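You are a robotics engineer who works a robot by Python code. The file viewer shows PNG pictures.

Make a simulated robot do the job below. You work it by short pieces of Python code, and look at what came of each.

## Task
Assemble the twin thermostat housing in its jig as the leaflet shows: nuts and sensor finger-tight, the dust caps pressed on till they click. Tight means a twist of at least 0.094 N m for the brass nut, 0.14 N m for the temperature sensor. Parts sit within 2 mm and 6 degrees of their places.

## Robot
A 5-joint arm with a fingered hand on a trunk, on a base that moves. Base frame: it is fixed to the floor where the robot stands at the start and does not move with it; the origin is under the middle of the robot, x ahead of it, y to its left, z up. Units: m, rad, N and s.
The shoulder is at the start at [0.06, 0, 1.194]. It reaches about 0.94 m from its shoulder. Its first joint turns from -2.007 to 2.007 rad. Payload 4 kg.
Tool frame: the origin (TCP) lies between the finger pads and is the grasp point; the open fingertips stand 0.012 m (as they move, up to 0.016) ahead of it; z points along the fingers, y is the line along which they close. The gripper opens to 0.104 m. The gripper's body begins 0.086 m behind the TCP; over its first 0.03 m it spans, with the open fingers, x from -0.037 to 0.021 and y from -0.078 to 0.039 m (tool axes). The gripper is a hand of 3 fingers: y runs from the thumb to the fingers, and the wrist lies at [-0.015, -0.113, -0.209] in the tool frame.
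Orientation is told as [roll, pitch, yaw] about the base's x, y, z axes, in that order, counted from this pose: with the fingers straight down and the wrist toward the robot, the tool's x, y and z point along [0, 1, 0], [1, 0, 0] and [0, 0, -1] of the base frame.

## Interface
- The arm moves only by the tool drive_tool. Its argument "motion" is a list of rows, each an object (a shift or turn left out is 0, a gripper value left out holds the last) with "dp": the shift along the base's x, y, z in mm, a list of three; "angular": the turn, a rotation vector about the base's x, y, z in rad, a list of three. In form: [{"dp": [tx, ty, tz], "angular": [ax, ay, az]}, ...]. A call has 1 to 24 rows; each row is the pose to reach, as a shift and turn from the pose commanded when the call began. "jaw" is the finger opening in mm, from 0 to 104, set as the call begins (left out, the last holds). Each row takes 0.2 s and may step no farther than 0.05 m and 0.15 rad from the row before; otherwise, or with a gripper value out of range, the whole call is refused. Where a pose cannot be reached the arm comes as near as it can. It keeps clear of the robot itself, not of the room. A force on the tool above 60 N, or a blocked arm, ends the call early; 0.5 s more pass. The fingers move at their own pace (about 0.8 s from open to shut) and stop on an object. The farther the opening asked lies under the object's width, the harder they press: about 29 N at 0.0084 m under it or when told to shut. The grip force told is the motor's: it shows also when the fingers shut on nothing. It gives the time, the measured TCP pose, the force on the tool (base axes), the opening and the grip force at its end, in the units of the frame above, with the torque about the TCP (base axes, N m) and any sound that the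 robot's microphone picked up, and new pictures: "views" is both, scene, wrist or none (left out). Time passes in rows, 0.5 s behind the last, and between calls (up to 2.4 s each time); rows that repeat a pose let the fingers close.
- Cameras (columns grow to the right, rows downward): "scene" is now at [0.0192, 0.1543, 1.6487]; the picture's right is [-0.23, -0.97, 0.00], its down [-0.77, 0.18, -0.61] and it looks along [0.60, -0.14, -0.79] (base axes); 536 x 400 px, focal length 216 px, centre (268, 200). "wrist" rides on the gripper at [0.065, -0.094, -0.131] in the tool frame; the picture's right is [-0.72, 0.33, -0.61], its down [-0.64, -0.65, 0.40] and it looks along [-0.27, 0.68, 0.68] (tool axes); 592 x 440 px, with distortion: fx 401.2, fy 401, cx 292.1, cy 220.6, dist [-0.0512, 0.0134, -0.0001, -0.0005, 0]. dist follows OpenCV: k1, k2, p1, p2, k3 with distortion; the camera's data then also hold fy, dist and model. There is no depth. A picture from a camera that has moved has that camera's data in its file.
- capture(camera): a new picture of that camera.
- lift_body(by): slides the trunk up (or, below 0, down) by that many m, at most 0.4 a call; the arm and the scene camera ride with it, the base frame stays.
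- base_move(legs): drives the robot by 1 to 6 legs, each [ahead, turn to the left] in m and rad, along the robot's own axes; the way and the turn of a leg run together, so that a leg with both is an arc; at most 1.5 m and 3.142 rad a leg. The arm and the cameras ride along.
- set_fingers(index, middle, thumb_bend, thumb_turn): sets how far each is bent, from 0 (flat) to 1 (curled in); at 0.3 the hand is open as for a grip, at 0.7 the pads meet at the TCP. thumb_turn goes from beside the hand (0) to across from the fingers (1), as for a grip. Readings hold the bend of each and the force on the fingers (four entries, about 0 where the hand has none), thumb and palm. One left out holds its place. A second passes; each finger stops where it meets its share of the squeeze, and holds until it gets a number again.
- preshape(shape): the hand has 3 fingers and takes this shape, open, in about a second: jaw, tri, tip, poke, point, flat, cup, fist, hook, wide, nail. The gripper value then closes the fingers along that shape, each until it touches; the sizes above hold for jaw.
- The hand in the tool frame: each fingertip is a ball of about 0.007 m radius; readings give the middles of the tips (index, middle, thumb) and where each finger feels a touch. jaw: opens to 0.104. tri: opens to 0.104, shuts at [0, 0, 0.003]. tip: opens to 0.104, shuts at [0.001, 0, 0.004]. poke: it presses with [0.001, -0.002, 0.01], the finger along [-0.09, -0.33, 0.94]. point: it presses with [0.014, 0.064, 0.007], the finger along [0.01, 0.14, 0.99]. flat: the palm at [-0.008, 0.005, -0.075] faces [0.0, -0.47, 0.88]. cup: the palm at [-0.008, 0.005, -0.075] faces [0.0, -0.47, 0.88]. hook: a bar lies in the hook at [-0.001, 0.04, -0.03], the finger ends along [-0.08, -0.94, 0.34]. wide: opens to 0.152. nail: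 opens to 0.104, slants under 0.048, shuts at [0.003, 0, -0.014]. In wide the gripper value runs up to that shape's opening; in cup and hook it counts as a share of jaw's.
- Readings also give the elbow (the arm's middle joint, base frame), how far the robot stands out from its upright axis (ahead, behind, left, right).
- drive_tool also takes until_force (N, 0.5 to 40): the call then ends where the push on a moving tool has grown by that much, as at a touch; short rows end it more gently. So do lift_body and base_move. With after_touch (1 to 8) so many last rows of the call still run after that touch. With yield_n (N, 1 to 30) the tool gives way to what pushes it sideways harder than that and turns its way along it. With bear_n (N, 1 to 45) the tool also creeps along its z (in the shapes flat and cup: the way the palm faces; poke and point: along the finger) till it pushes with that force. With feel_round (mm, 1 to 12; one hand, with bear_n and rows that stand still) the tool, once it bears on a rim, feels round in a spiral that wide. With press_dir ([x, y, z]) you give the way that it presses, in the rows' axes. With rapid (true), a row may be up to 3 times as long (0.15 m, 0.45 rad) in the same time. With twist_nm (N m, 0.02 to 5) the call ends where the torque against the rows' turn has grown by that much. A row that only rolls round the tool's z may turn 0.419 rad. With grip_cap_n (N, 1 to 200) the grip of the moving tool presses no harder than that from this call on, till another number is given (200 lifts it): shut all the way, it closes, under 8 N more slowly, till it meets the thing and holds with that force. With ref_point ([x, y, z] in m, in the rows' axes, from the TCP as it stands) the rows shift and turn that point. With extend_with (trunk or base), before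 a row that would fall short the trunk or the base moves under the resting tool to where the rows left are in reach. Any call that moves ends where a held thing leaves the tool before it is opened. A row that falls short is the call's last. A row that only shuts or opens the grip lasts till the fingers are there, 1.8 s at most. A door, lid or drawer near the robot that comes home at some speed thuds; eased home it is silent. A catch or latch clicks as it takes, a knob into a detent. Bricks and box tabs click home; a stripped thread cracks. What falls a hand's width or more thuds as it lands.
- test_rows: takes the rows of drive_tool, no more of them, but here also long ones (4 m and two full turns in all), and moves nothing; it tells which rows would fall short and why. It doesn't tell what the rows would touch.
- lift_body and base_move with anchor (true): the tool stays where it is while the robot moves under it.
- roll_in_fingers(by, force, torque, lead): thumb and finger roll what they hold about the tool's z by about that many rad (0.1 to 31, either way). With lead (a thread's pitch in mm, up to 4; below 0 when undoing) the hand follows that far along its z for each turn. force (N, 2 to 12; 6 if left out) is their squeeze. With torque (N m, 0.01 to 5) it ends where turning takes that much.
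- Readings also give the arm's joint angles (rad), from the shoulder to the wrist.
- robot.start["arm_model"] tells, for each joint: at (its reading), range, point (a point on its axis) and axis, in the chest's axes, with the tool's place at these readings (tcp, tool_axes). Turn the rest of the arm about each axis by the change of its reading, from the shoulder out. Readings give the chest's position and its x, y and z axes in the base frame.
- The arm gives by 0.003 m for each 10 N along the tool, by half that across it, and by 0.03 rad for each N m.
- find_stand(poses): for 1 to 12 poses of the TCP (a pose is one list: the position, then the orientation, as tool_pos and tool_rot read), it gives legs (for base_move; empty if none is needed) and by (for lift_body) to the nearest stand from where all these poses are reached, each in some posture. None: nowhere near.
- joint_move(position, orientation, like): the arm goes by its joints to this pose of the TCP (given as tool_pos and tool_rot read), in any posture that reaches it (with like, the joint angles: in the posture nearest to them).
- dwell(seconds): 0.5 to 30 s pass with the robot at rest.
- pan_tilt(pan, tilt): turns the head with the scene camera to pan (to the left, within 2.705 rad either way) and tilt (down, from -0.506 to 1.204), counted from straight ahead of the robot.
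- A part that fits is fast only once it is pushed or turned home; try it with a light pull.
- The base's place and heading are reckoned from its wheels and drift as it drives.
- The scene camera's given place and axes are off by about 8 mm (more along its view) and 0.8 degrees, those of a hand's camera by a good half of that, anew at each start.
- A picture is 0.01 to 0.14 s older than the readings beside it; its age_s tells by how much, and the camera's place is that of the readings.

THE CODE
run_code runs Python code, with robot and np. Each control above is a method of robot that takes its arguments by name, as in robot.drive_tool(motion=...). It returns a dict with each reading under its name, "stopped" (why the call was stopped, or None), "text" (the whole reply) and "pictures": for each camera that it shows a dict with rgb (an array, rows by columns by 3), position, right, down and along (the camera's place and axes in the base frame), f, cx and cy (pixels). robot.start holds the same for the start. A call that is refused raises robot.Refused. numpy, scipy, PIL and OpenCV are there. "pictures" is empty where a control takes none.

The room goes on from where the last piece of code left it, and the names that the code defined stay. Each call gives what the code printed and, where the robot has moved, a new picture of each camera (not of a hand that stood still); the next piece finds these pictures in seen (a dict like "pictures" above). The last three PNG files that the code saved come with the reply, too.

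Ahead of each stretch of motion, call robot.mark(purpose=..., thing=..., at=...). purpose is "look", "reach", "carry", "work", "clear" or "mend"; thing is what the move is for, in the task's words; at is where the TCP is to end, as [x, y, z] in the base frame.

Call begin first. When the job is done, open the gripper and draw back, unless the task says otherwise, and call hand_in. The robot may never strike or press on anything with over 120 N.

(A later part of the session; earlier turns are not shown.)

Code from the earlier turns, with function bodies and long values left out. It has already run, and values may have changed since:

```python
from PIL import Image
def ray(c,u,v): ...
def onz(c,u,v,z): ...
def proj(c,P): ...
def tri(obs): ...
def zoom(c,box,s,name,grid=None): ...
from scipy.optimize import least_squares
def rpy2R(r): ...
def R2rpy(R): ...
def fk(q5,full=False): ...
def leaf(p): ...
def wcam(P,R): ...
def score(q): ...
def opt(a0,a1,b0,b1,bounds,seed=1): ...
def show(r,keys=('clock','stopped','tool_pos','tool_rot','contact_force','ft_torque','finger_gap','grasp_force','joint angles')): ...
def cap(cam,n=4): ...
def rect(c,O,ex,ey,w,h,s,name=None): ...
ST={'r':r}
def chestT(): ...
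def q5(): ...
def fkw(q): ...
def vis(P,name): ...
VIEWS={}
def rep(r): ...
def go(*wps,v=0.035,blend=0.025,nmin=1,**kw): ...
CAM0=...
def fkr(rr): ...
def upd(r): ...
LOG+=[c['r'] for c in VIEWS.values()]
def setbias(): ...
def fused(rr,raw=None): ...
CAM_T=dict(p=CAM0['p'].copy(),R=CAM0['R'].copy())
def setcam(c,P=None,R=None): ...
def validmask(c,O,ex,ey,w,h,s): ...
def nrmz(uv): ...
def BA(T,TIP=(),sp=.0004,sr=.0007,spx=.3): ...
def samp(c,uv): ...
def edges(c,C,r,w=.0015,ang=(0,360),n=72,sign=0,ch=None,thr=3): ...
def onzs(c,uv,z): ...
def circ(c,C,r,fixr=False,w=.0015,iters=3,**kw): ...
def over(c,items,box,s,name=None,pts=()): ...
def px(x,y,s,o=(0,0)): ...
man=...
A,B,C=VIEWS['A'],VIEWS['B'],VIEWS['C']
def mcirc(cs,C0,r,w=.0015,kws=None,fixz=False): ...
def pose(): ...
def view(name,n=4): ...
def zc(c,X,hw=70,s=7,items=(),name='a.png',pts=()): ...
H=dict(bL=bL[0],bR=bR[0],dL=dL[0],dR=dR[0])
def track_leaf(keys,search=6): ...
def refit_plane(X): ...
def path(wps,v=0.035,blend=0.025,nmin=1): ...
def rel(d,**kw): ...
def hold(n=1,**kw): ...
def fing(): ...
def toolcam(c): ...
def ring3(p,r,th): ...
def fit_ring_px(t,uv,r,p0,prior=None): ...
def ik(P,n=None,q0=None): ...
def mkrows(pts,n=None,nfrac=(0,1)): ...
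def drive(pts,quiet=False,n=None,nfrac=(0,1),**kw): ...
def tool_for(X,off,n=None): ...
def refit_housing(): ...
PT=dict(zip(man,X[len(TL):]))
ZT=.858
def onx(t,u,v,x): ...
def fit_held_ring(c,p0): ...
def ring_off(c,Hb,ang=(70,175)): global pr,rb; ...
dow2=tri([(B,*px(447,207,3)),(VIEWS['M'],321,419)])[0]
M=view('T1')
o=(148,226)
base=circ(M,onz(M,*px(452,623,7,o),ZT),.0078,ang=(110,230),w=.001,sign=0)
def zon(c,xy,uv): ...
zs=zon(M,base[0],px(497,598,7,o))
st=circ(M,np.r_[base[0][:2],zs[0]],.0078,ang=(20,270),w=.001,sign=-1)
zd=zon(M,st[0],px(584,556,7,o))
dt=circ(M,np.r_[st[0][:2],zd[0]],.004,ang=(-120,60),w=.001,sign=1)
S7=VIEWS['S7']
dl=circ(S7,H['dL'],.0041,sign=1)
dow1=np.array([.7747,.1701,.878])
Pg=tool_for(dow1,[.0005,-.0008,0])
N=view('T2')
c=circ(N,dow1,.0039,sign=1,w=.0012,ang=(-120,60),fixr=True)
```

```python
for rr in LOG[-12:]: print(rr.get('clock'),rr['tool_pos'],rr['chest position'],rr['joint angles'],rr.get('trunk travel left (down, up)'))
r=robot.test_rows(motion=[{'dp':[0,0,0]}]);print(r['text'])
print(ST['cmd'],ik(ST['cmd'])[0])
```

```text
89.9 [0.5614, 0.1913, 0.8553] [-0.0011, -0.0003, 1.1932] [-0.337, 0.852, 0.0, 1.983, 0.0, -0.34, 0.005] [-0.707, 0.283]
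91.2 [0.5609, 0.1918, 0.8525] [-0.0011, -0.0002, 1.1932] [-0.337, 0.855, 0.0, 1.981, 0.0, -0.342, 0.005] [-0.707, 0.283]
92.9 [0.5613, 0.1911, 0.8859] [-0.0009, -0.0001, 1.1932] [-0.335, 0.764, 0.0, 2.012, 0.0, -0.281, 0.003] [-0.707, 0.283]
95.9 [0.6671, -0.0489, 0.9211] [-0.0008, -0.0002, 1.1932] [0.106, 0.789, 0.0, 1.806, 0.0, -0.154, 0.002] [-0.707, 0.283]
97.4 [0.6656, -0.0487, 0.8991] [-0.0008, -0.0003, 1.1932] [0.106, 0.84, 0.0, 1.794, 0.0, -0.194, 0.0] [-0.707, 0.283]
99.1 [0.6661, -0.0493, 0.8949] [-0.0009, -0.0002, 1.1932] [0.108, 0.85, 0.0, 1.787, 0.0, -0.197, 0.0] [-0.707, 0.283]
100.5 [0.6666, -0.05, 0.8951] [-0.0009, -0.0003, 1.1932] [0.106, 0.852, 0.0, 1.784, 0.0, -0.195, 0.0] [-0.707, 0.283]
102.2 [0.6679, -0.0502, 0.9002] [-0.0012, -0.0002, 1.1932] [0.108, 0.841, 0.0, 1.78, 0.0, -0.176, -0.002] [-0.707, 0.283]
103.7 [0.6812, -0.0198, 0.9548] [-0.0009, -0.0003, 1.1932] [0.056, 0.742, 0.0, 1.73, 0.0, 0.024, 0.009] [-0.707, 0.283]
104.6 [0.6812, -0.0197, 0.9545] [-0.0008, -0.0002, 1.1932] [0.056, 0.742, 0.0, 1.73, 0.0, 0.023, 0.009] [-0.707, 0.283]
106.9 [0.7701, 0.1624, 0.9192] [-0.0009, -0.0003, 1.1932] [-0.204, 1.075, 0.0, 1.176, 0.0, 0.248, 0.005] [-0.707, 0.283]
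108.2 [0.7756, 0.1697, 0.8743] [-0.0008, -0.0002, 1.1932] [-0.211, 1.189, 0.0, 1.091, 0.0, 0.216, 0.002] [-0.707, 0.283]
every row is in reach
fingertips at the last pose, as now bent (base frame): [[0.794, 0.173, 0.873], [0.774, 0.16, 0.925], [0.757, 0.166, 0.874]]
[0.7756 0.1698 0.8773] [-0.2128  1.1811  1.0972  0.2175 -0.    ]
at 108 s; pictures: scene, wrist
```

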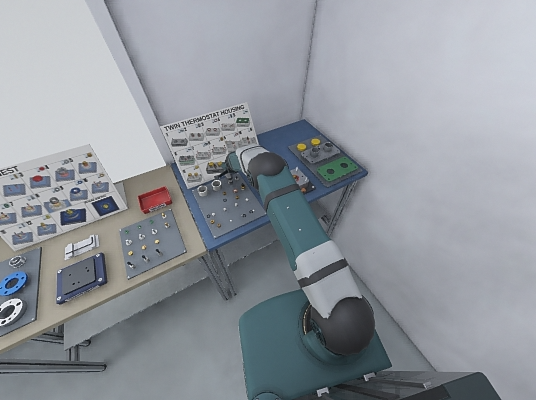

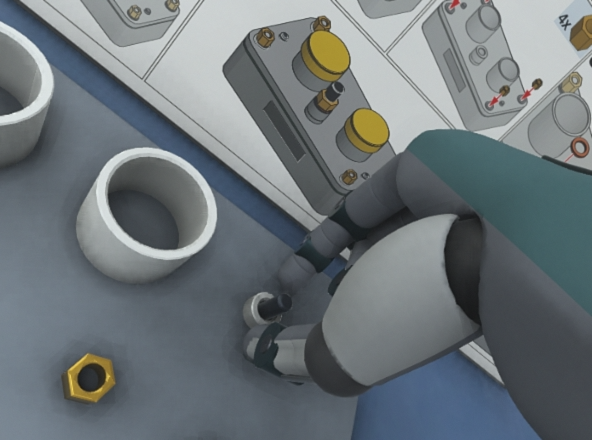

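```python
N=view('T2');st2=circ(N,[.7745,.17,.866],.0082,ang=(20,200),w=.0015,sign=-1,fixr=True);print(st2[:3],N['R'].T@(st2[0]-N['P']))
c=circ(N,dow1,.0039,sign=1,w=.0012,ang=(-120,60),fixr=True);print(c[:3],N['R'].T@(c[0]-N['P']))
xy=(st2[0]+c[0])/2;want=tool_for(xy,[.0003,-.0006,0]);want[2]=.8773
d=want-N['P'];print(d)
drive([ST['cmd']+d]*2)
N=view('T3');st2=circ(N,xy*[1,1,0]+[0,0,.866],.0082,ang=(20,200),w=.0015,sign=-1,fixr=True);print(st2[:3],N['R'].T@(st2[0]-N['P']))
c=circ(N,xy*[1,1,0]+[0,0,.878],.0039,sign=1,w=.0012,ang=(-120,60),fixr=True);print(c[:3],N['R'].T@(c[0]-N['P']))
zc(N,dow1,50,10,[c[:2],st2[:2]],pts=proj(N,N['P']+np.array(ST['r']['fingertips'])@N['R'].T));
```

```text
(array([0.7727, 0.1704, 0.866 ]), 0.0082, 0.06445732296348448) [ 0.0022 -0.0031  0.0087]
(array([0.7732, 0.1702, 0.878 ]), 0.0039, 0.17545939002904593) [ 0.0019 -0.0026 -0.0033]
[-0.0026  0.0012  0.0026]
t 108.9 P [0.7741, 0.1707, 0.8784] rot [0.002, -0.002, 0.212] F [0.4, 0.3, 0.5] T [-0.01, 0.02, -0.02] gap 0.0207 g 0.0 joints allow a turn about the tool's z of: [0.0, 0.0]
   fused [0.7743 0.171  0.8788] err [ 1.3  0.  -1.1]
(array([0.7747, 0.1707, 0.866 ]), 0.0082, 0.06062184385670442) [-0.0001  0.0005  0.0129]
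(array([0.7756, 0.1704, 0.878 ]), 0.0039, 0.08989736848896701) [-0.0006  0.0013  0.0009]
box 234 252 s 10
at 109 s; pictures: scene, wrist, a.png
```

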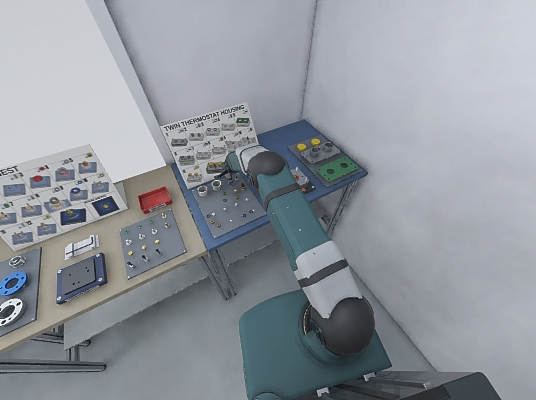

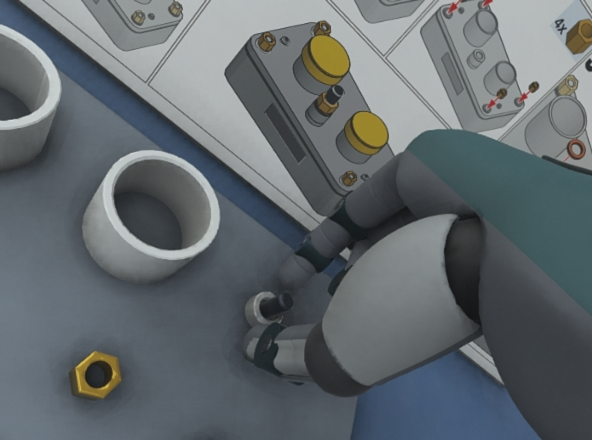

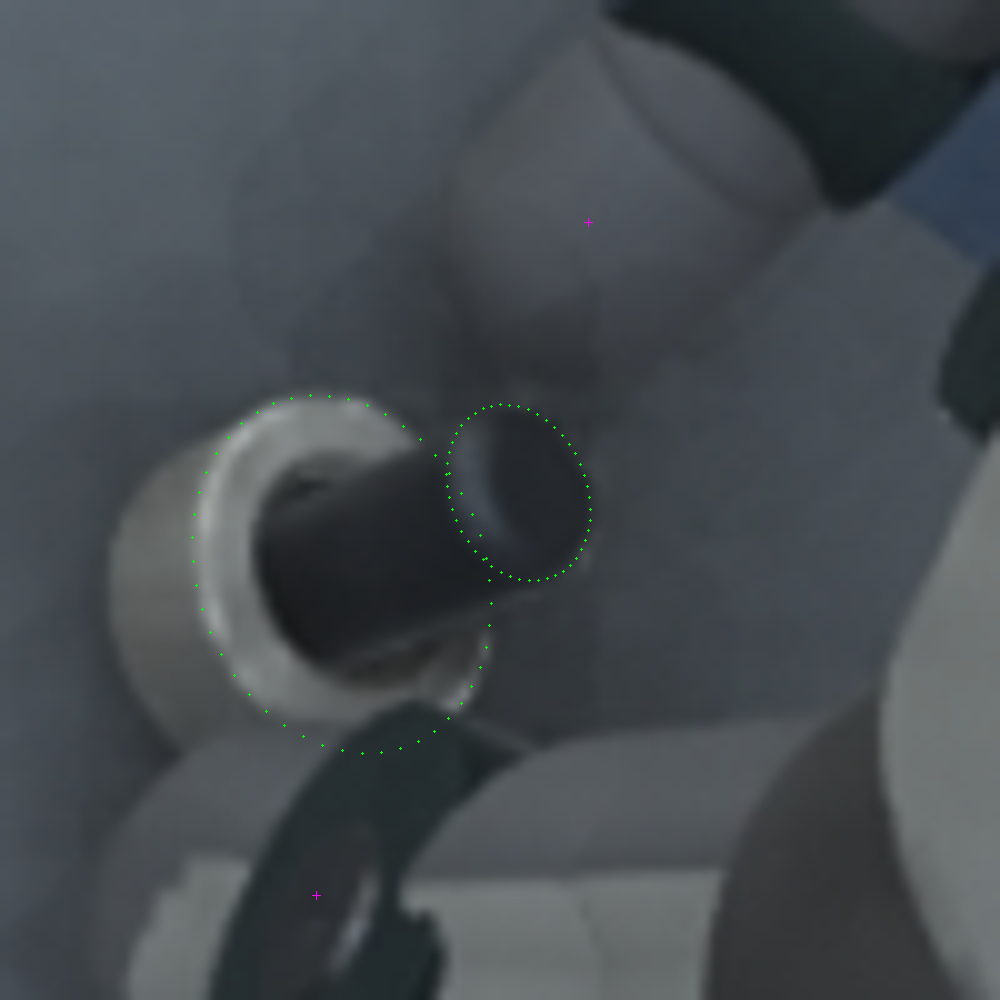

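```python
for k in list(VIEWS)[-14:]:
    c=VIEWS[k];Rk=c['raw'][1]@CAM0['R'].T;Pk=c['raw'][0]-Rk@CAM0['p'];print(k,((Pk-fused(c['r'])[0])*1000).round(1))
r=upd(robot.dwell(seconds=.5));rep(r);print(pose()[0])
```

```text
R10 [-0.3 -0.1  2.3]
R11 [ 0.  -0.6  1.6]
R12 [0.8 0.1 0.5]
R13 [-0.7 -0.6 -0.5]
S1 [2.3 0.9 0.7]
S2 [ 0.4 -0.9  0.5]
S3 [-0.  -0.9  1.4]
S4 [ 0.5 -0.5  0.4]
S5 [ 0.1 -1.2 -0.8]
S6 [ 0.7 -0.6  0.6]
S7 [ 0.4 -0.6  0.9]
T1 [-0.5 -1.1  0.3]
T2 [ 0.6 -0.5  1.5]
T3 [-0.3 -1.2  0.3]
t 109.4 P [0.774, 0.1708, 0.8784] rot [0.002, -0.002, 0.212] F [0.0, -0.9, -0.5] T [-0.01, -0.02, -0.03] gap 0.0207 g 0.1 mean force: [-0.22, 0.19, -0.3]
[0.7736 0.171  0.8778]
at 109 s; pictures: scene, wrist
```

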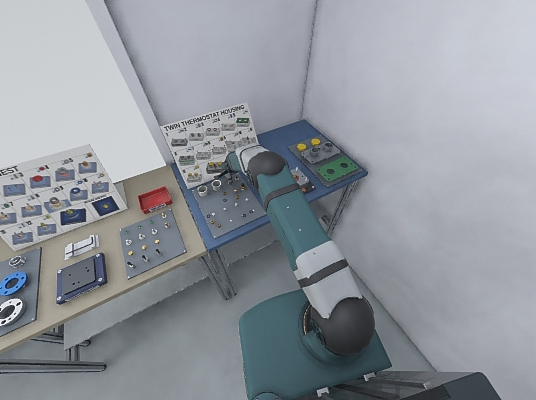

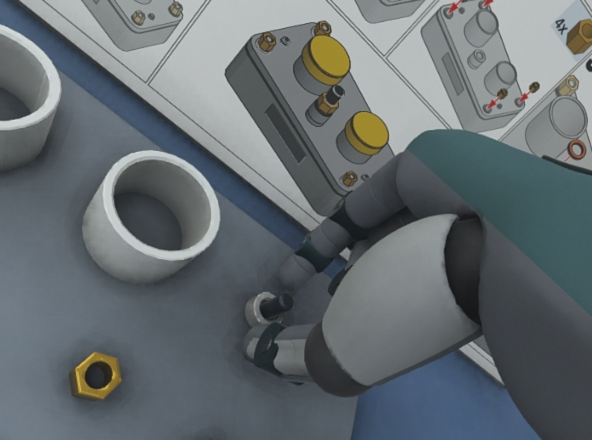

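```python
drive([ST['cmd']+N['R']@[-.0003,.0011,.0007]]*2,jaw=0,grip_cap_n=7.5);fing()
if ST['r']['grasp_force']<5: hold(1);fing()
O1=view('T4')
robot.mark(purpose='carry',thing='the first dowel',at=[.696,-.179,.912])
rel([0,0,.03],v=.012);fing()
O2=view('T5')
a=zc(O1,O1['P']+[0,0,-.008],40,9,[],None);b=zc(O2,O2['P']+[0,0,-.008],40,9,[(O2['P']+O2['R']@[.0003,-.0006,z],.004) for z in(-.0005,.0195)],None)
Image.fromarray(np.hstack([a,b])).save('a.png')
```

```text
t 110.3 P [0.7756, 0.1714, 0.8785] rot [0.002, -0.002, 0.212] F [0.2, -0.5, 1.3] T [0.01, 0.03, 0.0] gap 0.0001 g 5.4 touch: [[0.0014, 0.0038, 0.0051], -, [0.0, -0.0041, 0.0037]] joints allow a turn about the tool's z of: [0.0, 0.0]
   fused [0.7754 0.1705 0.8788] err [ 1.2 -0.4 -0.4]
tips [[0.0011, 0.009, 0.0053], [-0.0088, -0.0036, -0.0478], [0.0003, -0.0102, 0.0038]] ff [2.2, 0.0, 0.0, 0.0, 1.9, 0.1] {'touch': [[0.0014, 0.0038, 0.0051], None, [0.0, -0.0041, 0.0037]]}
t 111.7 P [0.7748, 0.171, 0.9097] rot [0.002, -0.002, 0.212] F [0.1, -1.2, -0.2] T [-0.05, 0.03, -0.01] gap 0.0045 g 7.1 touch: [[0.0013, 0.0032, 0.005], -, [0.0001, -0.005, 0.0036]] joints allow a turn about the tool's z of: [0.0, 0.0]
   fused [0.7745 0.1712 0.9093] err [0.3 0.2 0. ]
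tips [[0.0005, 0.0084, 0.0031], [-0.0078, -0.0029, -0.0578], [0.0007, -0.0103, 0.0028]] ff [7.1, 0.0, 0.0, 0.0, 7.3, 0.0] {'touch': [[0.0013, 0.0032, 0.005], None, [0.0001, -0.005, 0.0036]]}
box 233 266 s 9
box 233 266 s 9
at 112 s; pictures: scene, wrist, a.png
```

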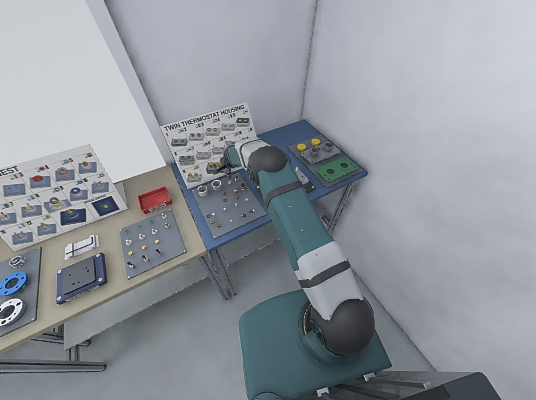

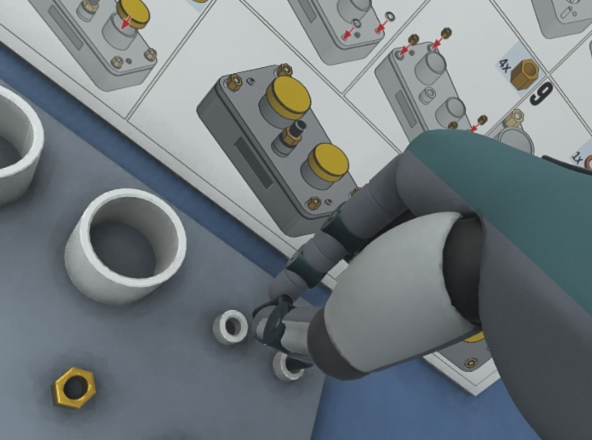

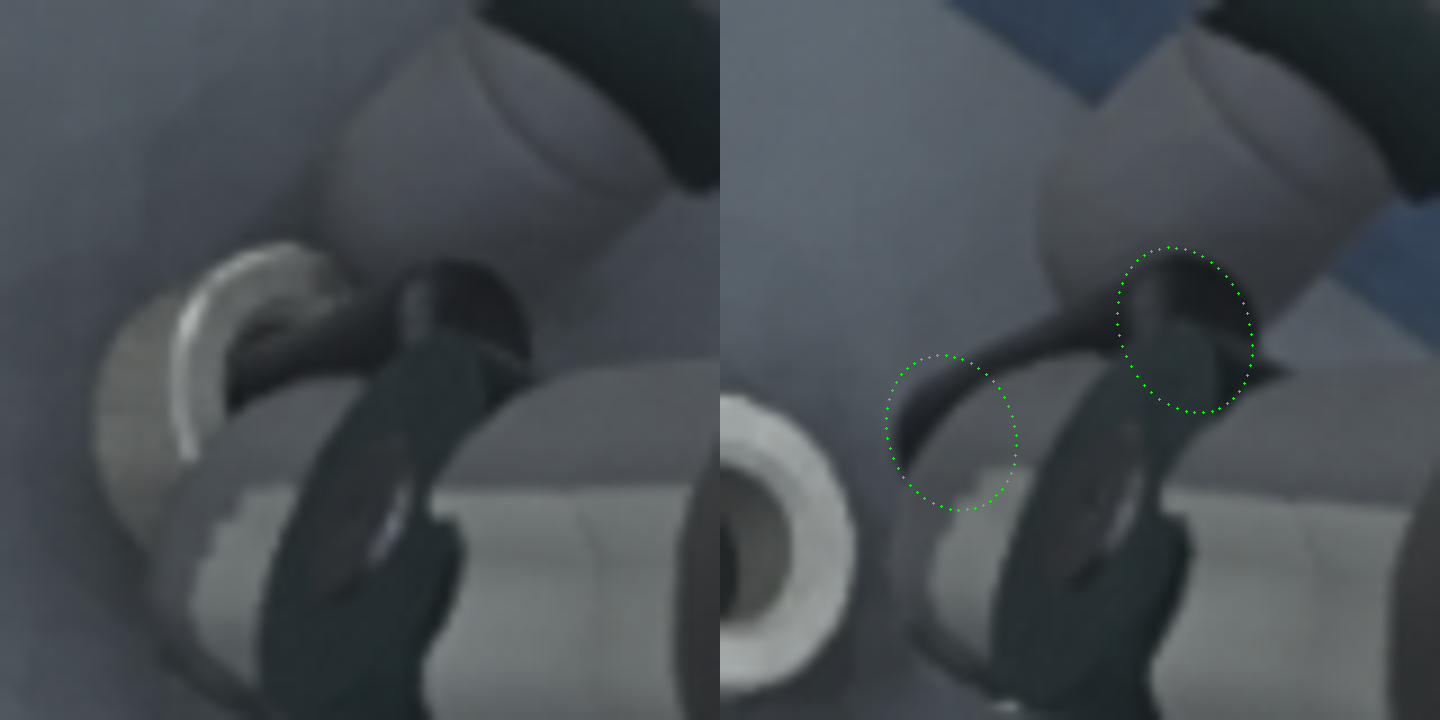

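```python
def loc(c,feats,w=.0015,rot=False,verbose=True):
    P0,R0_=c['P'].copy(),c['R'].copy();x=np.zeros(3)
    for it in range(3):
        Es=[edges(c,C,r,w=w if it==0 else .0008,**kw) for C,r,kw in feats]
        def f(d):
            setcam(c,P0+d,R0_);o=[(np.linalg.norm(onzs(c,E,C[2])[:,:2]-C[:2],axis=1)-r)*1000/.06 for (C,r,kw),E in zip(feats,Es) if len(E)]
            return np.r_[np.concatenate(o)*.4,d/.0006]
        s=least_squares(f,x,x_scale=.001,loss='cauchy',f_scale=1.);x=s.x;setcam(c,P0+x,R0_)
    c['P']=P0+x;setcam(c)
    if verbose: print('loc shift',(x*1000).round(2),'n',[len(E) for E in Es],'med',np.median(np.abs(s.fun[:-3])).round(2))
    return np.concatenate(Es)
fR=(H['bR'],.024,dict(sign=1,ch=(0,1,1)));fL=(H['bL'],.024,dict(sign=1,ch=(0,1,1)))
db=np.array([-.0002,-.0005,.0195])
Pt=tool_for(H['dR']+[0,0,.003],db);print(Pt)
go([ST['cmd'][0]-.005,ST['cmd'][1]-.01,.96],[Pt[0],Pt[1]+.003,.96],Pt+[0,0,.015],blend=.04)
go(Pt,v=.006,until_force=2.5)
U=view('U1');fing();Es=loc(U,[fR])
print('dowel bottom - hole',(U['P']+U['R']@db-H['dR'])*1000)
zc(U,H['dR']+[0,.015,0],100,5.5,[(H['bR'],.024),(H['dR'],.0041),(U['P']+U['R']@db,.004,(255,255,0))],pts=Es[::2]);
```

```text
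[ 0.6966 -0.1792  0.9225]
t 114.9 P [0.6985, -0.1813, 0.935] rot [0.004, 0.0, -0.306] F [-1.2, 0.7, 0.2] T [0.02, -0.01, -0.03] gap 0.0047 g 7.5 touch: [[0.001, 0.003, 0.0039], -, [-0.0003, -0.0045, 0.0035]] joints allow a turn about the tool's z of: [0.0, 0.0]
   fused [ 0.6976 -0.1807  0.935 ] err [ 1.  -1.6 -2.5]
t 116.1 P [0.6975, -0.1807, 0.9209] rot [0.004, 0.0, -0.306] F [-0.2, 0.1, -0.8] T [-0.01, 0.0, -0.01] gap 0.0047 g 7.5 touch: [[0.0014, 0.0028, 0.0047], -, [0.0003, -0.0046, 0.003]] joints allow a turn about the tool's z of: [0.0, 0.0]
   fused [ 0.6974 -0.1806  0.9211] err [ 0.7 -1.4 -1.4]
tips [[0.0005, 0.0084, 0.0031], [-0.0078, -0.0029, -0.0578], [0.0007, -0.0103, 0.0028]] ff [7.1, 0.0, 0.0, 0.0, 7.1, 0.1] {'touch': [[0.0014, 0.0028, 0.0047], None, [0.0003, -0.0046, 0.003]]}
loc shift [-0.02 -0.42 -0.29] n [72] med 0.23
dowel bottom - hole [ 0.6835 -1.7546  1.8631]
box 125 204 s 5.5
at 116 s; pictures: scene, wrist, a.png
```

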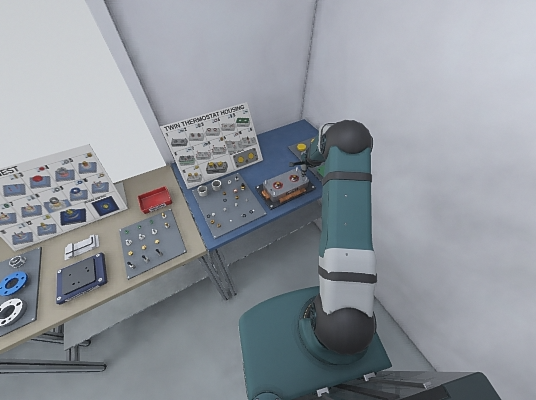

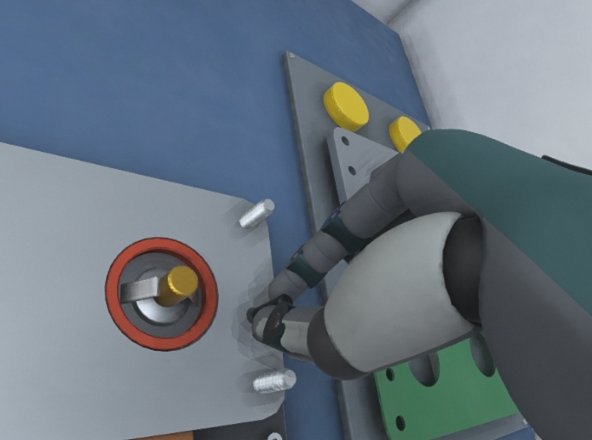

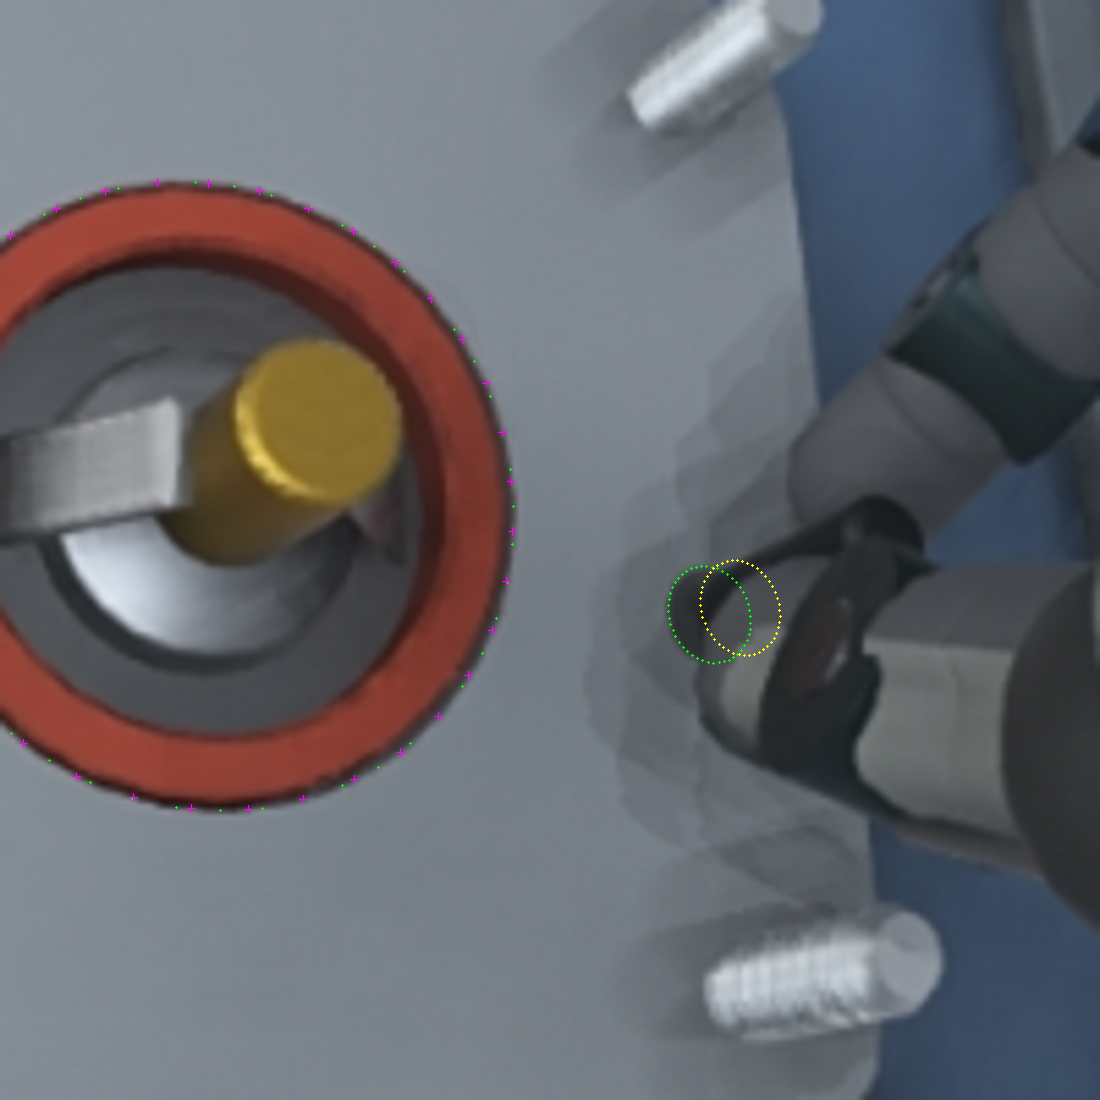

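```python
def align(name,off,target,feats,tol=.0003,dz=0,maxit=2,first=None):
    U=first
    for i in range(maxit+1):
        if U is None: U=view(name+str(i),3);loc(U,feats)
        d=np.array(target)-(U['P']+U['R']@off);print('  off',(d*1000).round(2))
        if np.hypot(*d[:2])<tol or i==maxit: return U,d
        drive([ST['cmd']+[d[0],d[1],dz if i==0 else 0]]*2,quiet=True);U=None
U,d=align('U2',db,H['dR'],[fR],tol=.0004,first=U,maxit=1)
P0=ST['cmd']+[d[0]*.7,d[1]*.7,0]
drive([P0+[0,0,-z] for z in(.001,.0025,.004,.006,.008,.010,.0115)],until_force=3);fing()
U=view('U3');loc(U,[fR]);print('dowel bottom - hole',(U['P']+U['R']@db-H['dR'])*1000)
zc(U,H['dR'],50,10,[(H['dR'],.0041),(U['P']+U['R']@db,.004,(255,255,0))]);
```

```text
off [-0.68  1.75 -1.86]
loc shift [ 0.31 -0.55 -1.09] n [72] med 0.25
  off [ 0.41  0.02 -1.27]
t 118.1 P [0.696, -0.1782, 0.9182] rot [0.003, 0.001, -0.305] F [-0.2, -0.7, 1.5] T [-0.05, -0.01, 0.02] gap 0.005 g 7.8 touch: [[0.0007, 0.0027, 0.0037], -, [0.0004, -0.0047, 0.0027]] joints allow a turn about the tool's z of: [0.0, 0.0] stopped in row 5: the force on the tool changed by as much as was asked; the commanded pose now lies on the row's line, as far along as the tool got
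   fused [ 0.6958 -0.1788  0.9183] err [0. 0. 0.]
tips [[0.0005, 0.0084, 0.0031], [-0.0078, -0.0029, -0.0578], [0.0007, -0.0103, 0.0028]] ff [7.4, 0.0, 0.0, 0.0, 7.5, 0.0] {'touch': [[0.0007, 0.0027, 0.0037], None, [0.0004, -0.0047, 0.0027]]}
loc shift [-0.28  0.58 -0.35] n [72] med 0.23
dowel bottom - hole [-0.8206  0.626  -1.1561]
box 211 262 s 10
at 118 s; pictures: scene, wrist, a.png
```

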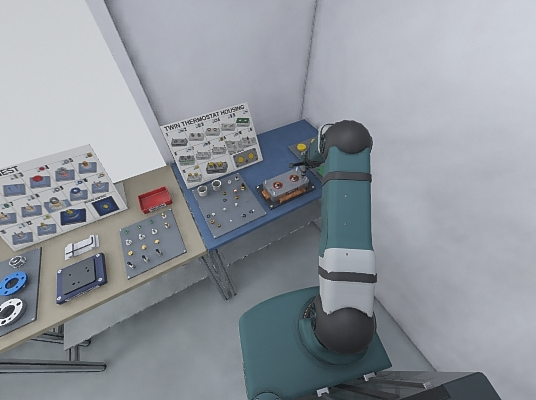

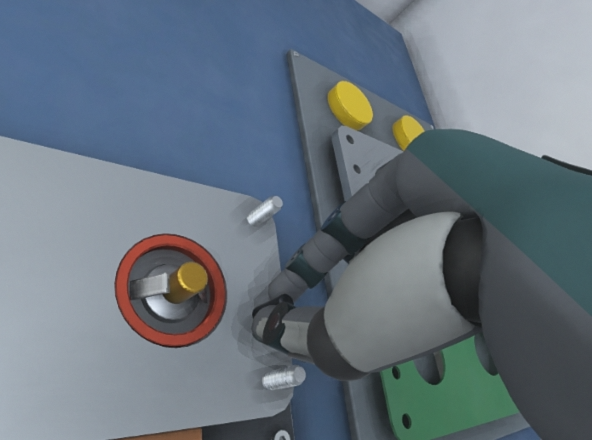

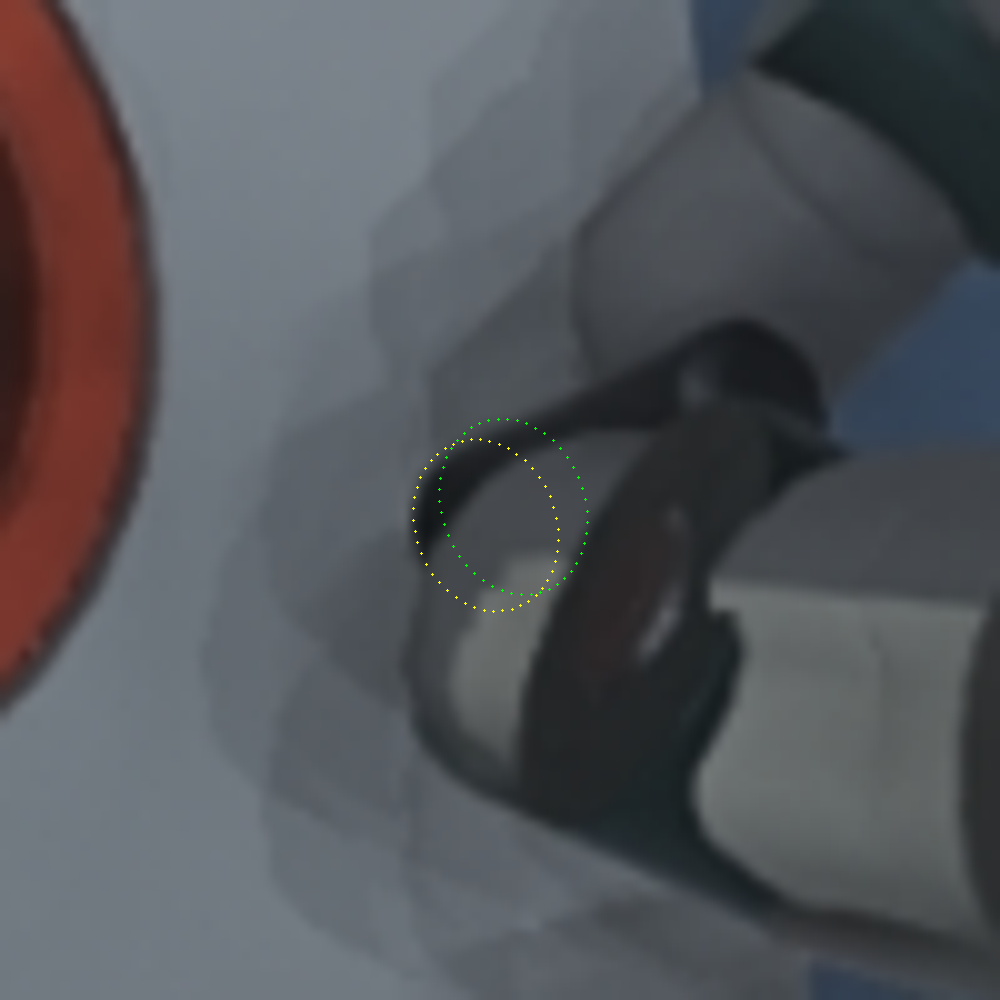

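```python
db=CAM_T['p']+(db-CAM_T['p'])*(1-.0013/.153);print(db)
d=H['dR']-(U['P']+U['R']@db);print(d)
P0=ST['cmd']+[d[0],d[1],0]
drive([ST['cmd']+[0,0,.0006],P0+[0,0,.0006]]+[P0+[0,0,-z] for z in(0,.0015,.003,.005,.007,.009)],until_force=3.5);fing()
U=view('U4');loc(U,[fR]);print('dowel bottom - hole',(U['P']+U['R']@db-H['dR'])*1000)
zc(U,H['dR'],50,10,[(H['dR'],.0041),(U['P']+U['R']@db,.004,(255,255,0))]);
```

```text
[ 0.0004 -0.0013  0.0182]
[ 0.0014 -0.0014 -0.0001]
t 120.5 P [0.6983, -0.1793, 0.9126] rot [0.003, 0.001, -0.305] F [-0.6, 0.6, 1.0] T [0.0, -0.02, -0.01] gap 0.0051 g 7.6 touch: [[0.0017, 0.0024, 0.004], -, [-0.0001, -0.0053, 0.0033]] joints allow a turn about the tool's z of: [0.0, 0.0] stopped in row 8: the force on the tool changed by as much as was asked; the commanded pose now lies on the row's line, as far along as the tool got
   fused [ 0.6982 -0.1797  0.9123] err [0. 0. 0.]
tips [[0.0016, 0.007, 0.0038], [-0.0078, -0.0029, -0.0578], [0.0007, -0.0103, 0.0028]] ff [8.0, 0.1, 0.0, 0.0, 7.8, 0.0] {'touch': [[0.0017, 0.0024, 0.004], None, [-0.0001, -0.0053, 0.0033]]}
loc shift [-0.05  0.21 -0.99] n [72] med 0.24
dowel bottom - hole [ 0.9696 -0.0348 -6.2546]
box 216 262 s 10
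at 120 s; pictures: scene, wrist, a.png
```

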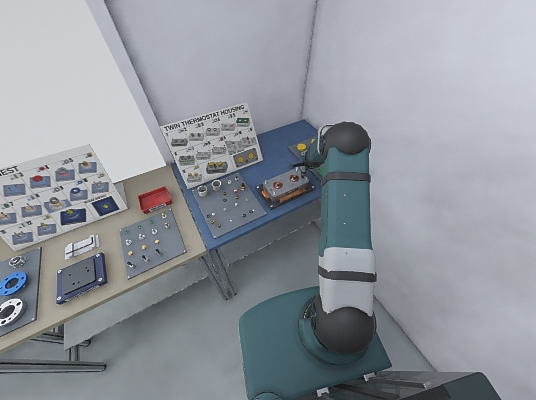

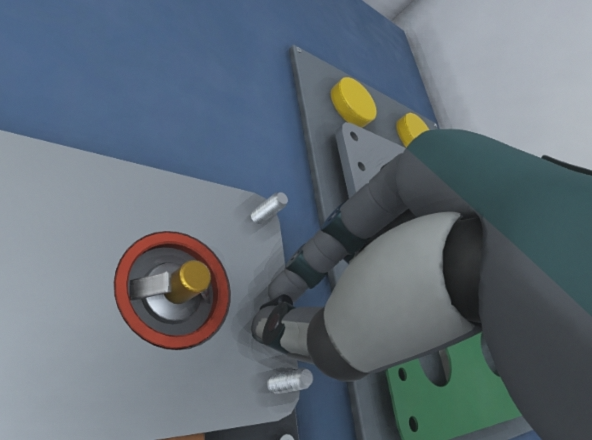

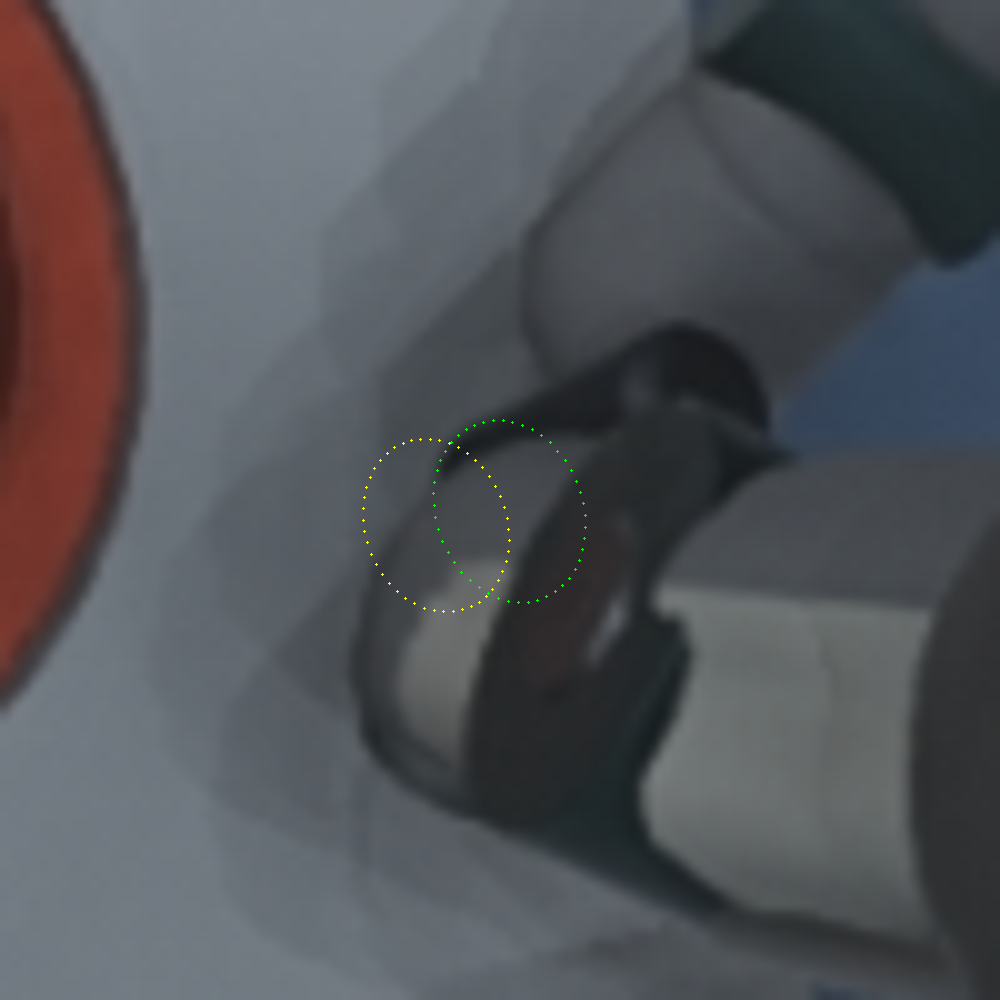

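```python
robot.mark(purpose='clear',thing='the first dowel',at=(ST['cmd']+[0,0,.04]).tolist())
drive([ST['cmd']+[0,0,.0005]],jaw=16)
go(ST['cmd']+[0,0,.02],ST['cmd']+[0,-.003,.04],v=.02)
U=view('U5');loc(U,[fR])
zc(U,H['dR']+[0,0,.006],30,16,[(H['dR'],.0041),(H['dR']+[0,0,.012-.0008],.004,(255,255,0)),(H['dR']+[0,0,.012],.0032,(255,0,0))]);
```

```text
t 121.4 P [0.6982, -0.1792, 0.9127] rot [0.003, 0.001, -0.305] F [-0.3, -0.7, 0.1] T [0.0, -0.05, -0.03] gap 0.0148 g 0.0 joints allow a turn about the tool's z of: [0.0, 0.0]
   fused [ 0.6982 -0.1797  0.9123] err [-0.   0.  -0.5]
t 122.9 P [0.6979, -0.1827, 0.9533] rot [0.002, -0.001, -0.304] F [0.2, 0.6, -0.4] T [0.01, 0.0, 0.0] gap 0.018 g 0.1 joints allow a turn about the tool's z of: [0.0, 0.0]
   fused [ 0.6977 -0.1831  0.9532] err [-0.6 -0.4  0.4]
loc shift [-0.19 -0.09 -1.01] n [72] med 0.26
box 192 295 s 16
at 123 s; pictures: scene, wrist, a.png
```

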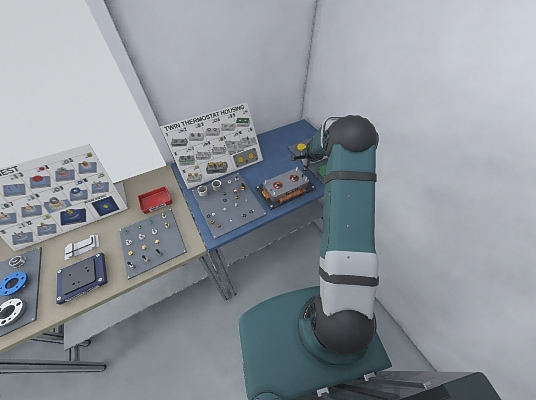

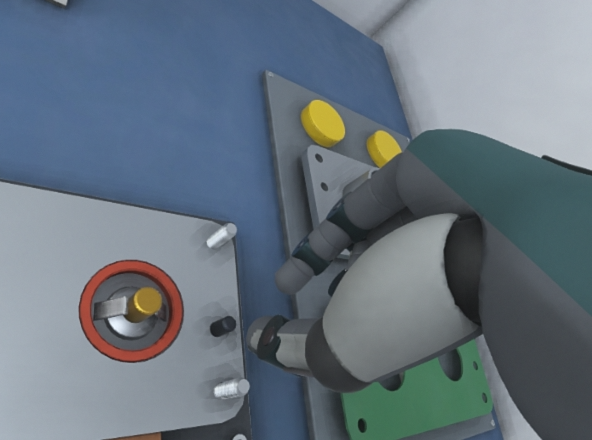

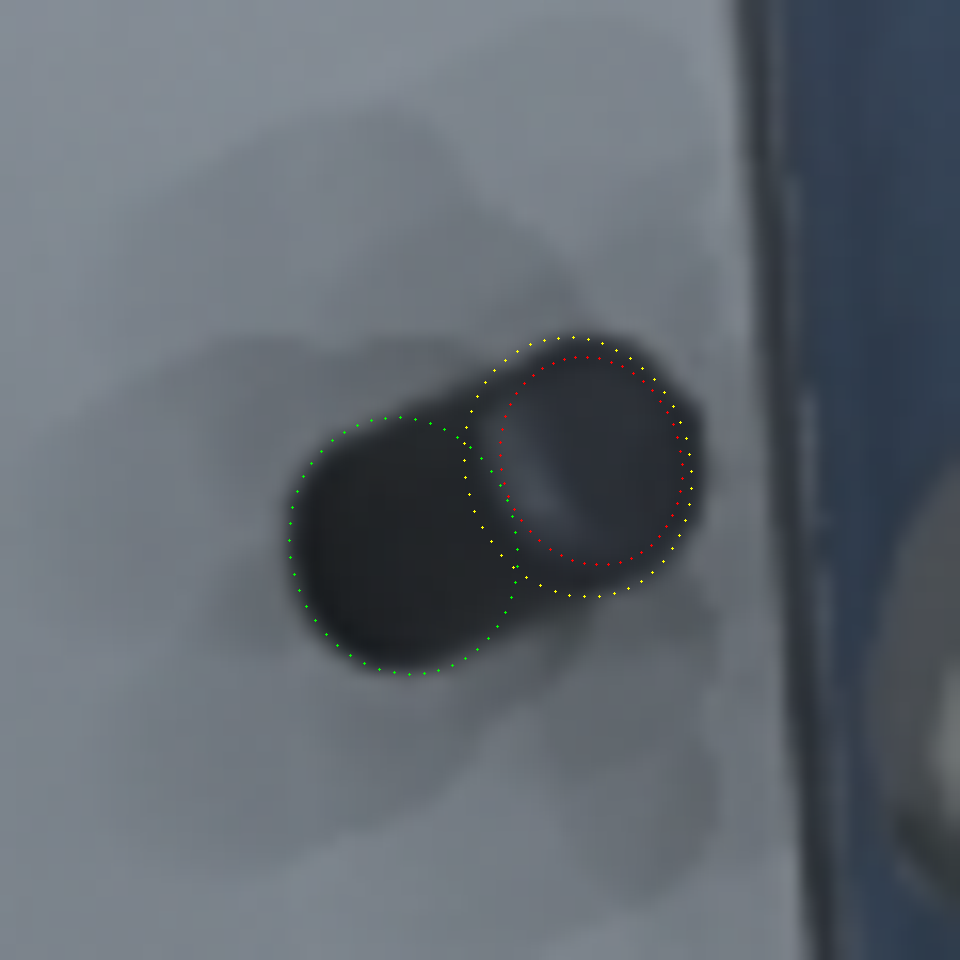

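```python
def dowel_top(c,Hd):
    best=[]
    E=edges(c,Hd+[0,0,.012],.004,w=.002,ang=(-110,30),sign=1,n=30)
    f=lambda p:(np.linalg.norm(onzs(c,E,p[0])[:,:2]-Hd[:2],axis=1)-.004)*1000
    s=least_squares(f,[Hd[2]+.012],loss='soft_l1',f_scale=.1);return round((s.x[0]-Hd[2])*1000,2),np.abs(s.fun).mean().round(2)
print(dowel_top(U,H['dR']))
Pp=tool_for(H['dR']+[0,0,.0128],[.0005,-.0006,.01])
robot.mark(purpose='work',thing='the first dowel',at=Pp.tolist())
go(Pp+[0,0,.012],Pp+[0,0,.004],v=.012,jaw=0,grip_cap_n=15)
go(Pp+[0,0,-.003],v=.002,until_force=2);fing()
go(ST['cmd']+[0,0,-.008],v=.002,until_force=14);fing()
U=view('U6');loc(U,[fR]);print(U['P'])
zc(U,H['dR']+[0,0,.006],50,10,[(H['dR'],.0041),(H['dR']+[0,0,.012],.004,(255,255,0))]);
```

```text
(np.float64(12.07), np.float64(0.07))
t 124.4 P [0.6971, -0.1785, 0.926] rot [0.005, -0.001, -0.304] F [-0.7, -0.1, -0.1] T [-0.01, -0.03, 0.01] gap 0.0002 g 14.8 joints allow a turn about the tool's z of: [0.0, 0.0]
   fused [ 0.6967 -0.1795  0.9266] err [ 0.2  0.4 -0.2]
t 125.6 P [0.6968, -0.1805, 0.9231] rot [0.005, -0.003, -0.304] F [-0.6, 0.4, 0.6] T [0.01, 0.0, 0.0] gap 0.0002 g 15.1 joints allow a turn about the tool's z of: [0.0, 0.0] stopped in row 4: the force on the tool changed by as much as was asked; the commanded pose now lies on the row's line, as far along as the tool got
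   fused [ 0.6965 -0.1803  0.9236] err [0. 0. 0.]
tips [[0.0013, 0.0042, 0.0046], [-0.0075, -0.0017, -0.0589], [-0.0012, -0.0032, 0.0035]] ff [0.1, 0.0, 0.0, 0.1, 0.1, 0.1] {}
t 126.8 P [0.6975, -0.1804, 0.9223] rot [0.005, -0.005, -0.304] F [-0.8, -0.2, 11.6] T [0.0, 0.03, 0.02] gap 0.0002 g 14.9 joints allow a turn about the tool's z of: [0.0, 0.0]
   fused [ 0.6981 -0.1796  0.9229] err [1.5 0.7 7.3]
tips [[0.0013, 0.0042, 0.0046], [-0.0075, -0.0017, -0.0589], [-0.0012, -0.0032, 0.0035]] ff [0.0, 0.0, 0.0, 0.0, 0.0, 0.0] {}
loc shift [-1.21 -0.09 -0.79] n [72] med 0.25
[ 0.6969 -0.18    0.9222]
box 211 262 s 10
at 127 s; pictures: scene, wrist, a.png
```

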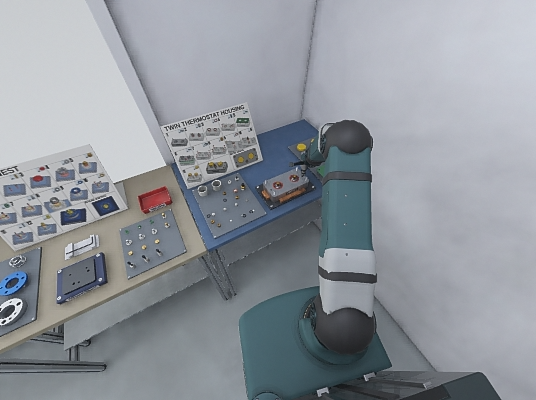

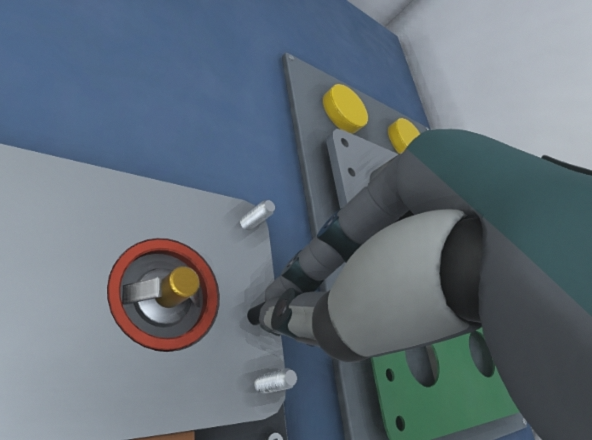

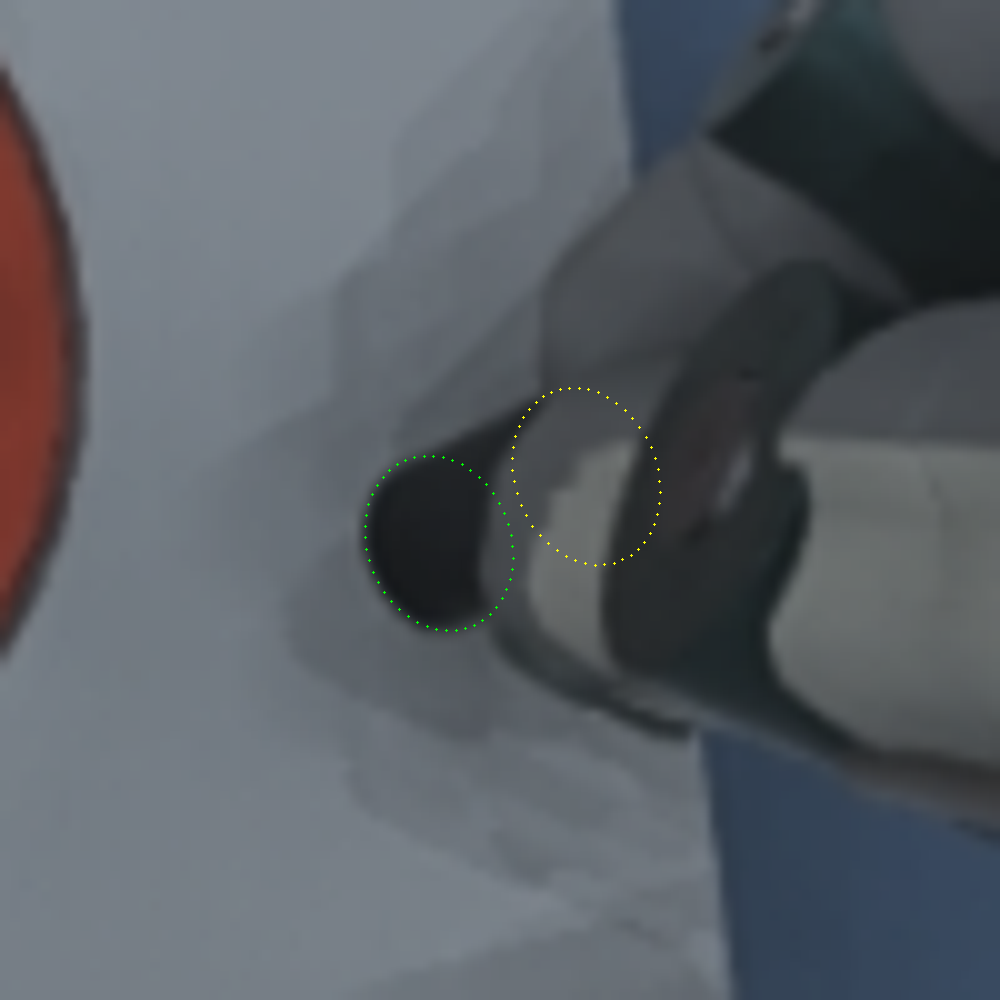

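```python
robot.mark(purpose='reach',thing='the second dowel',at=[dow2[0],dow2[1],.877])
go(ST['cmd']+[0,0,.02],ST['cmd']+[0,0,.04],[.765,.09,.95],dow2+[-.003,-.004,.03],blend=.03,jaw=20)
M=view('T6')
st=circ(M,np.r_[dow2[:2],.866],.0082,ang=(20,250),w=.002,sign=-1,fixr=True);print(st[:3])
c=circ(M,np.r_[st[0][:2],.878],.004,sign=1,w=.0012,ang=(-120,60),fixr=True);print(c[:3])
print(tri([(B,*px(447,207,3)),(VIEWS['M'],321,419),(M,*proj(M,c[0])[0])]))
zc(M,dow2,50,10,[st[:2],c[:2]]);
```

```text
t 129.8 P [0.7815, 0.1303, 0.9082] rot [0.002, 0.006, 0.153] F [0.0, 0.1, -0.5] T [0.02, -0.03, -0.03] gap 0.0217 g 0.1 joints allow a turn about the tool's z of: [0.0, 0.0]
   fused [0.7822 0.1299 0.9089] err [-0.1  1.6  0.7]
(array([0.7852, 0.1328, 0.866 ]), 0.0082, 0.05061720506747969)
(array([0.7859, 0.1324, 0.878 ]), 0.004, 0.07735242843260769)
(array([0.7855, 0.1324, 0.8781]), [0.0001, 0.0002, 0.0003])
box 195 259 s 10
at 130 s; pictures: scene, wrist, a.png
```

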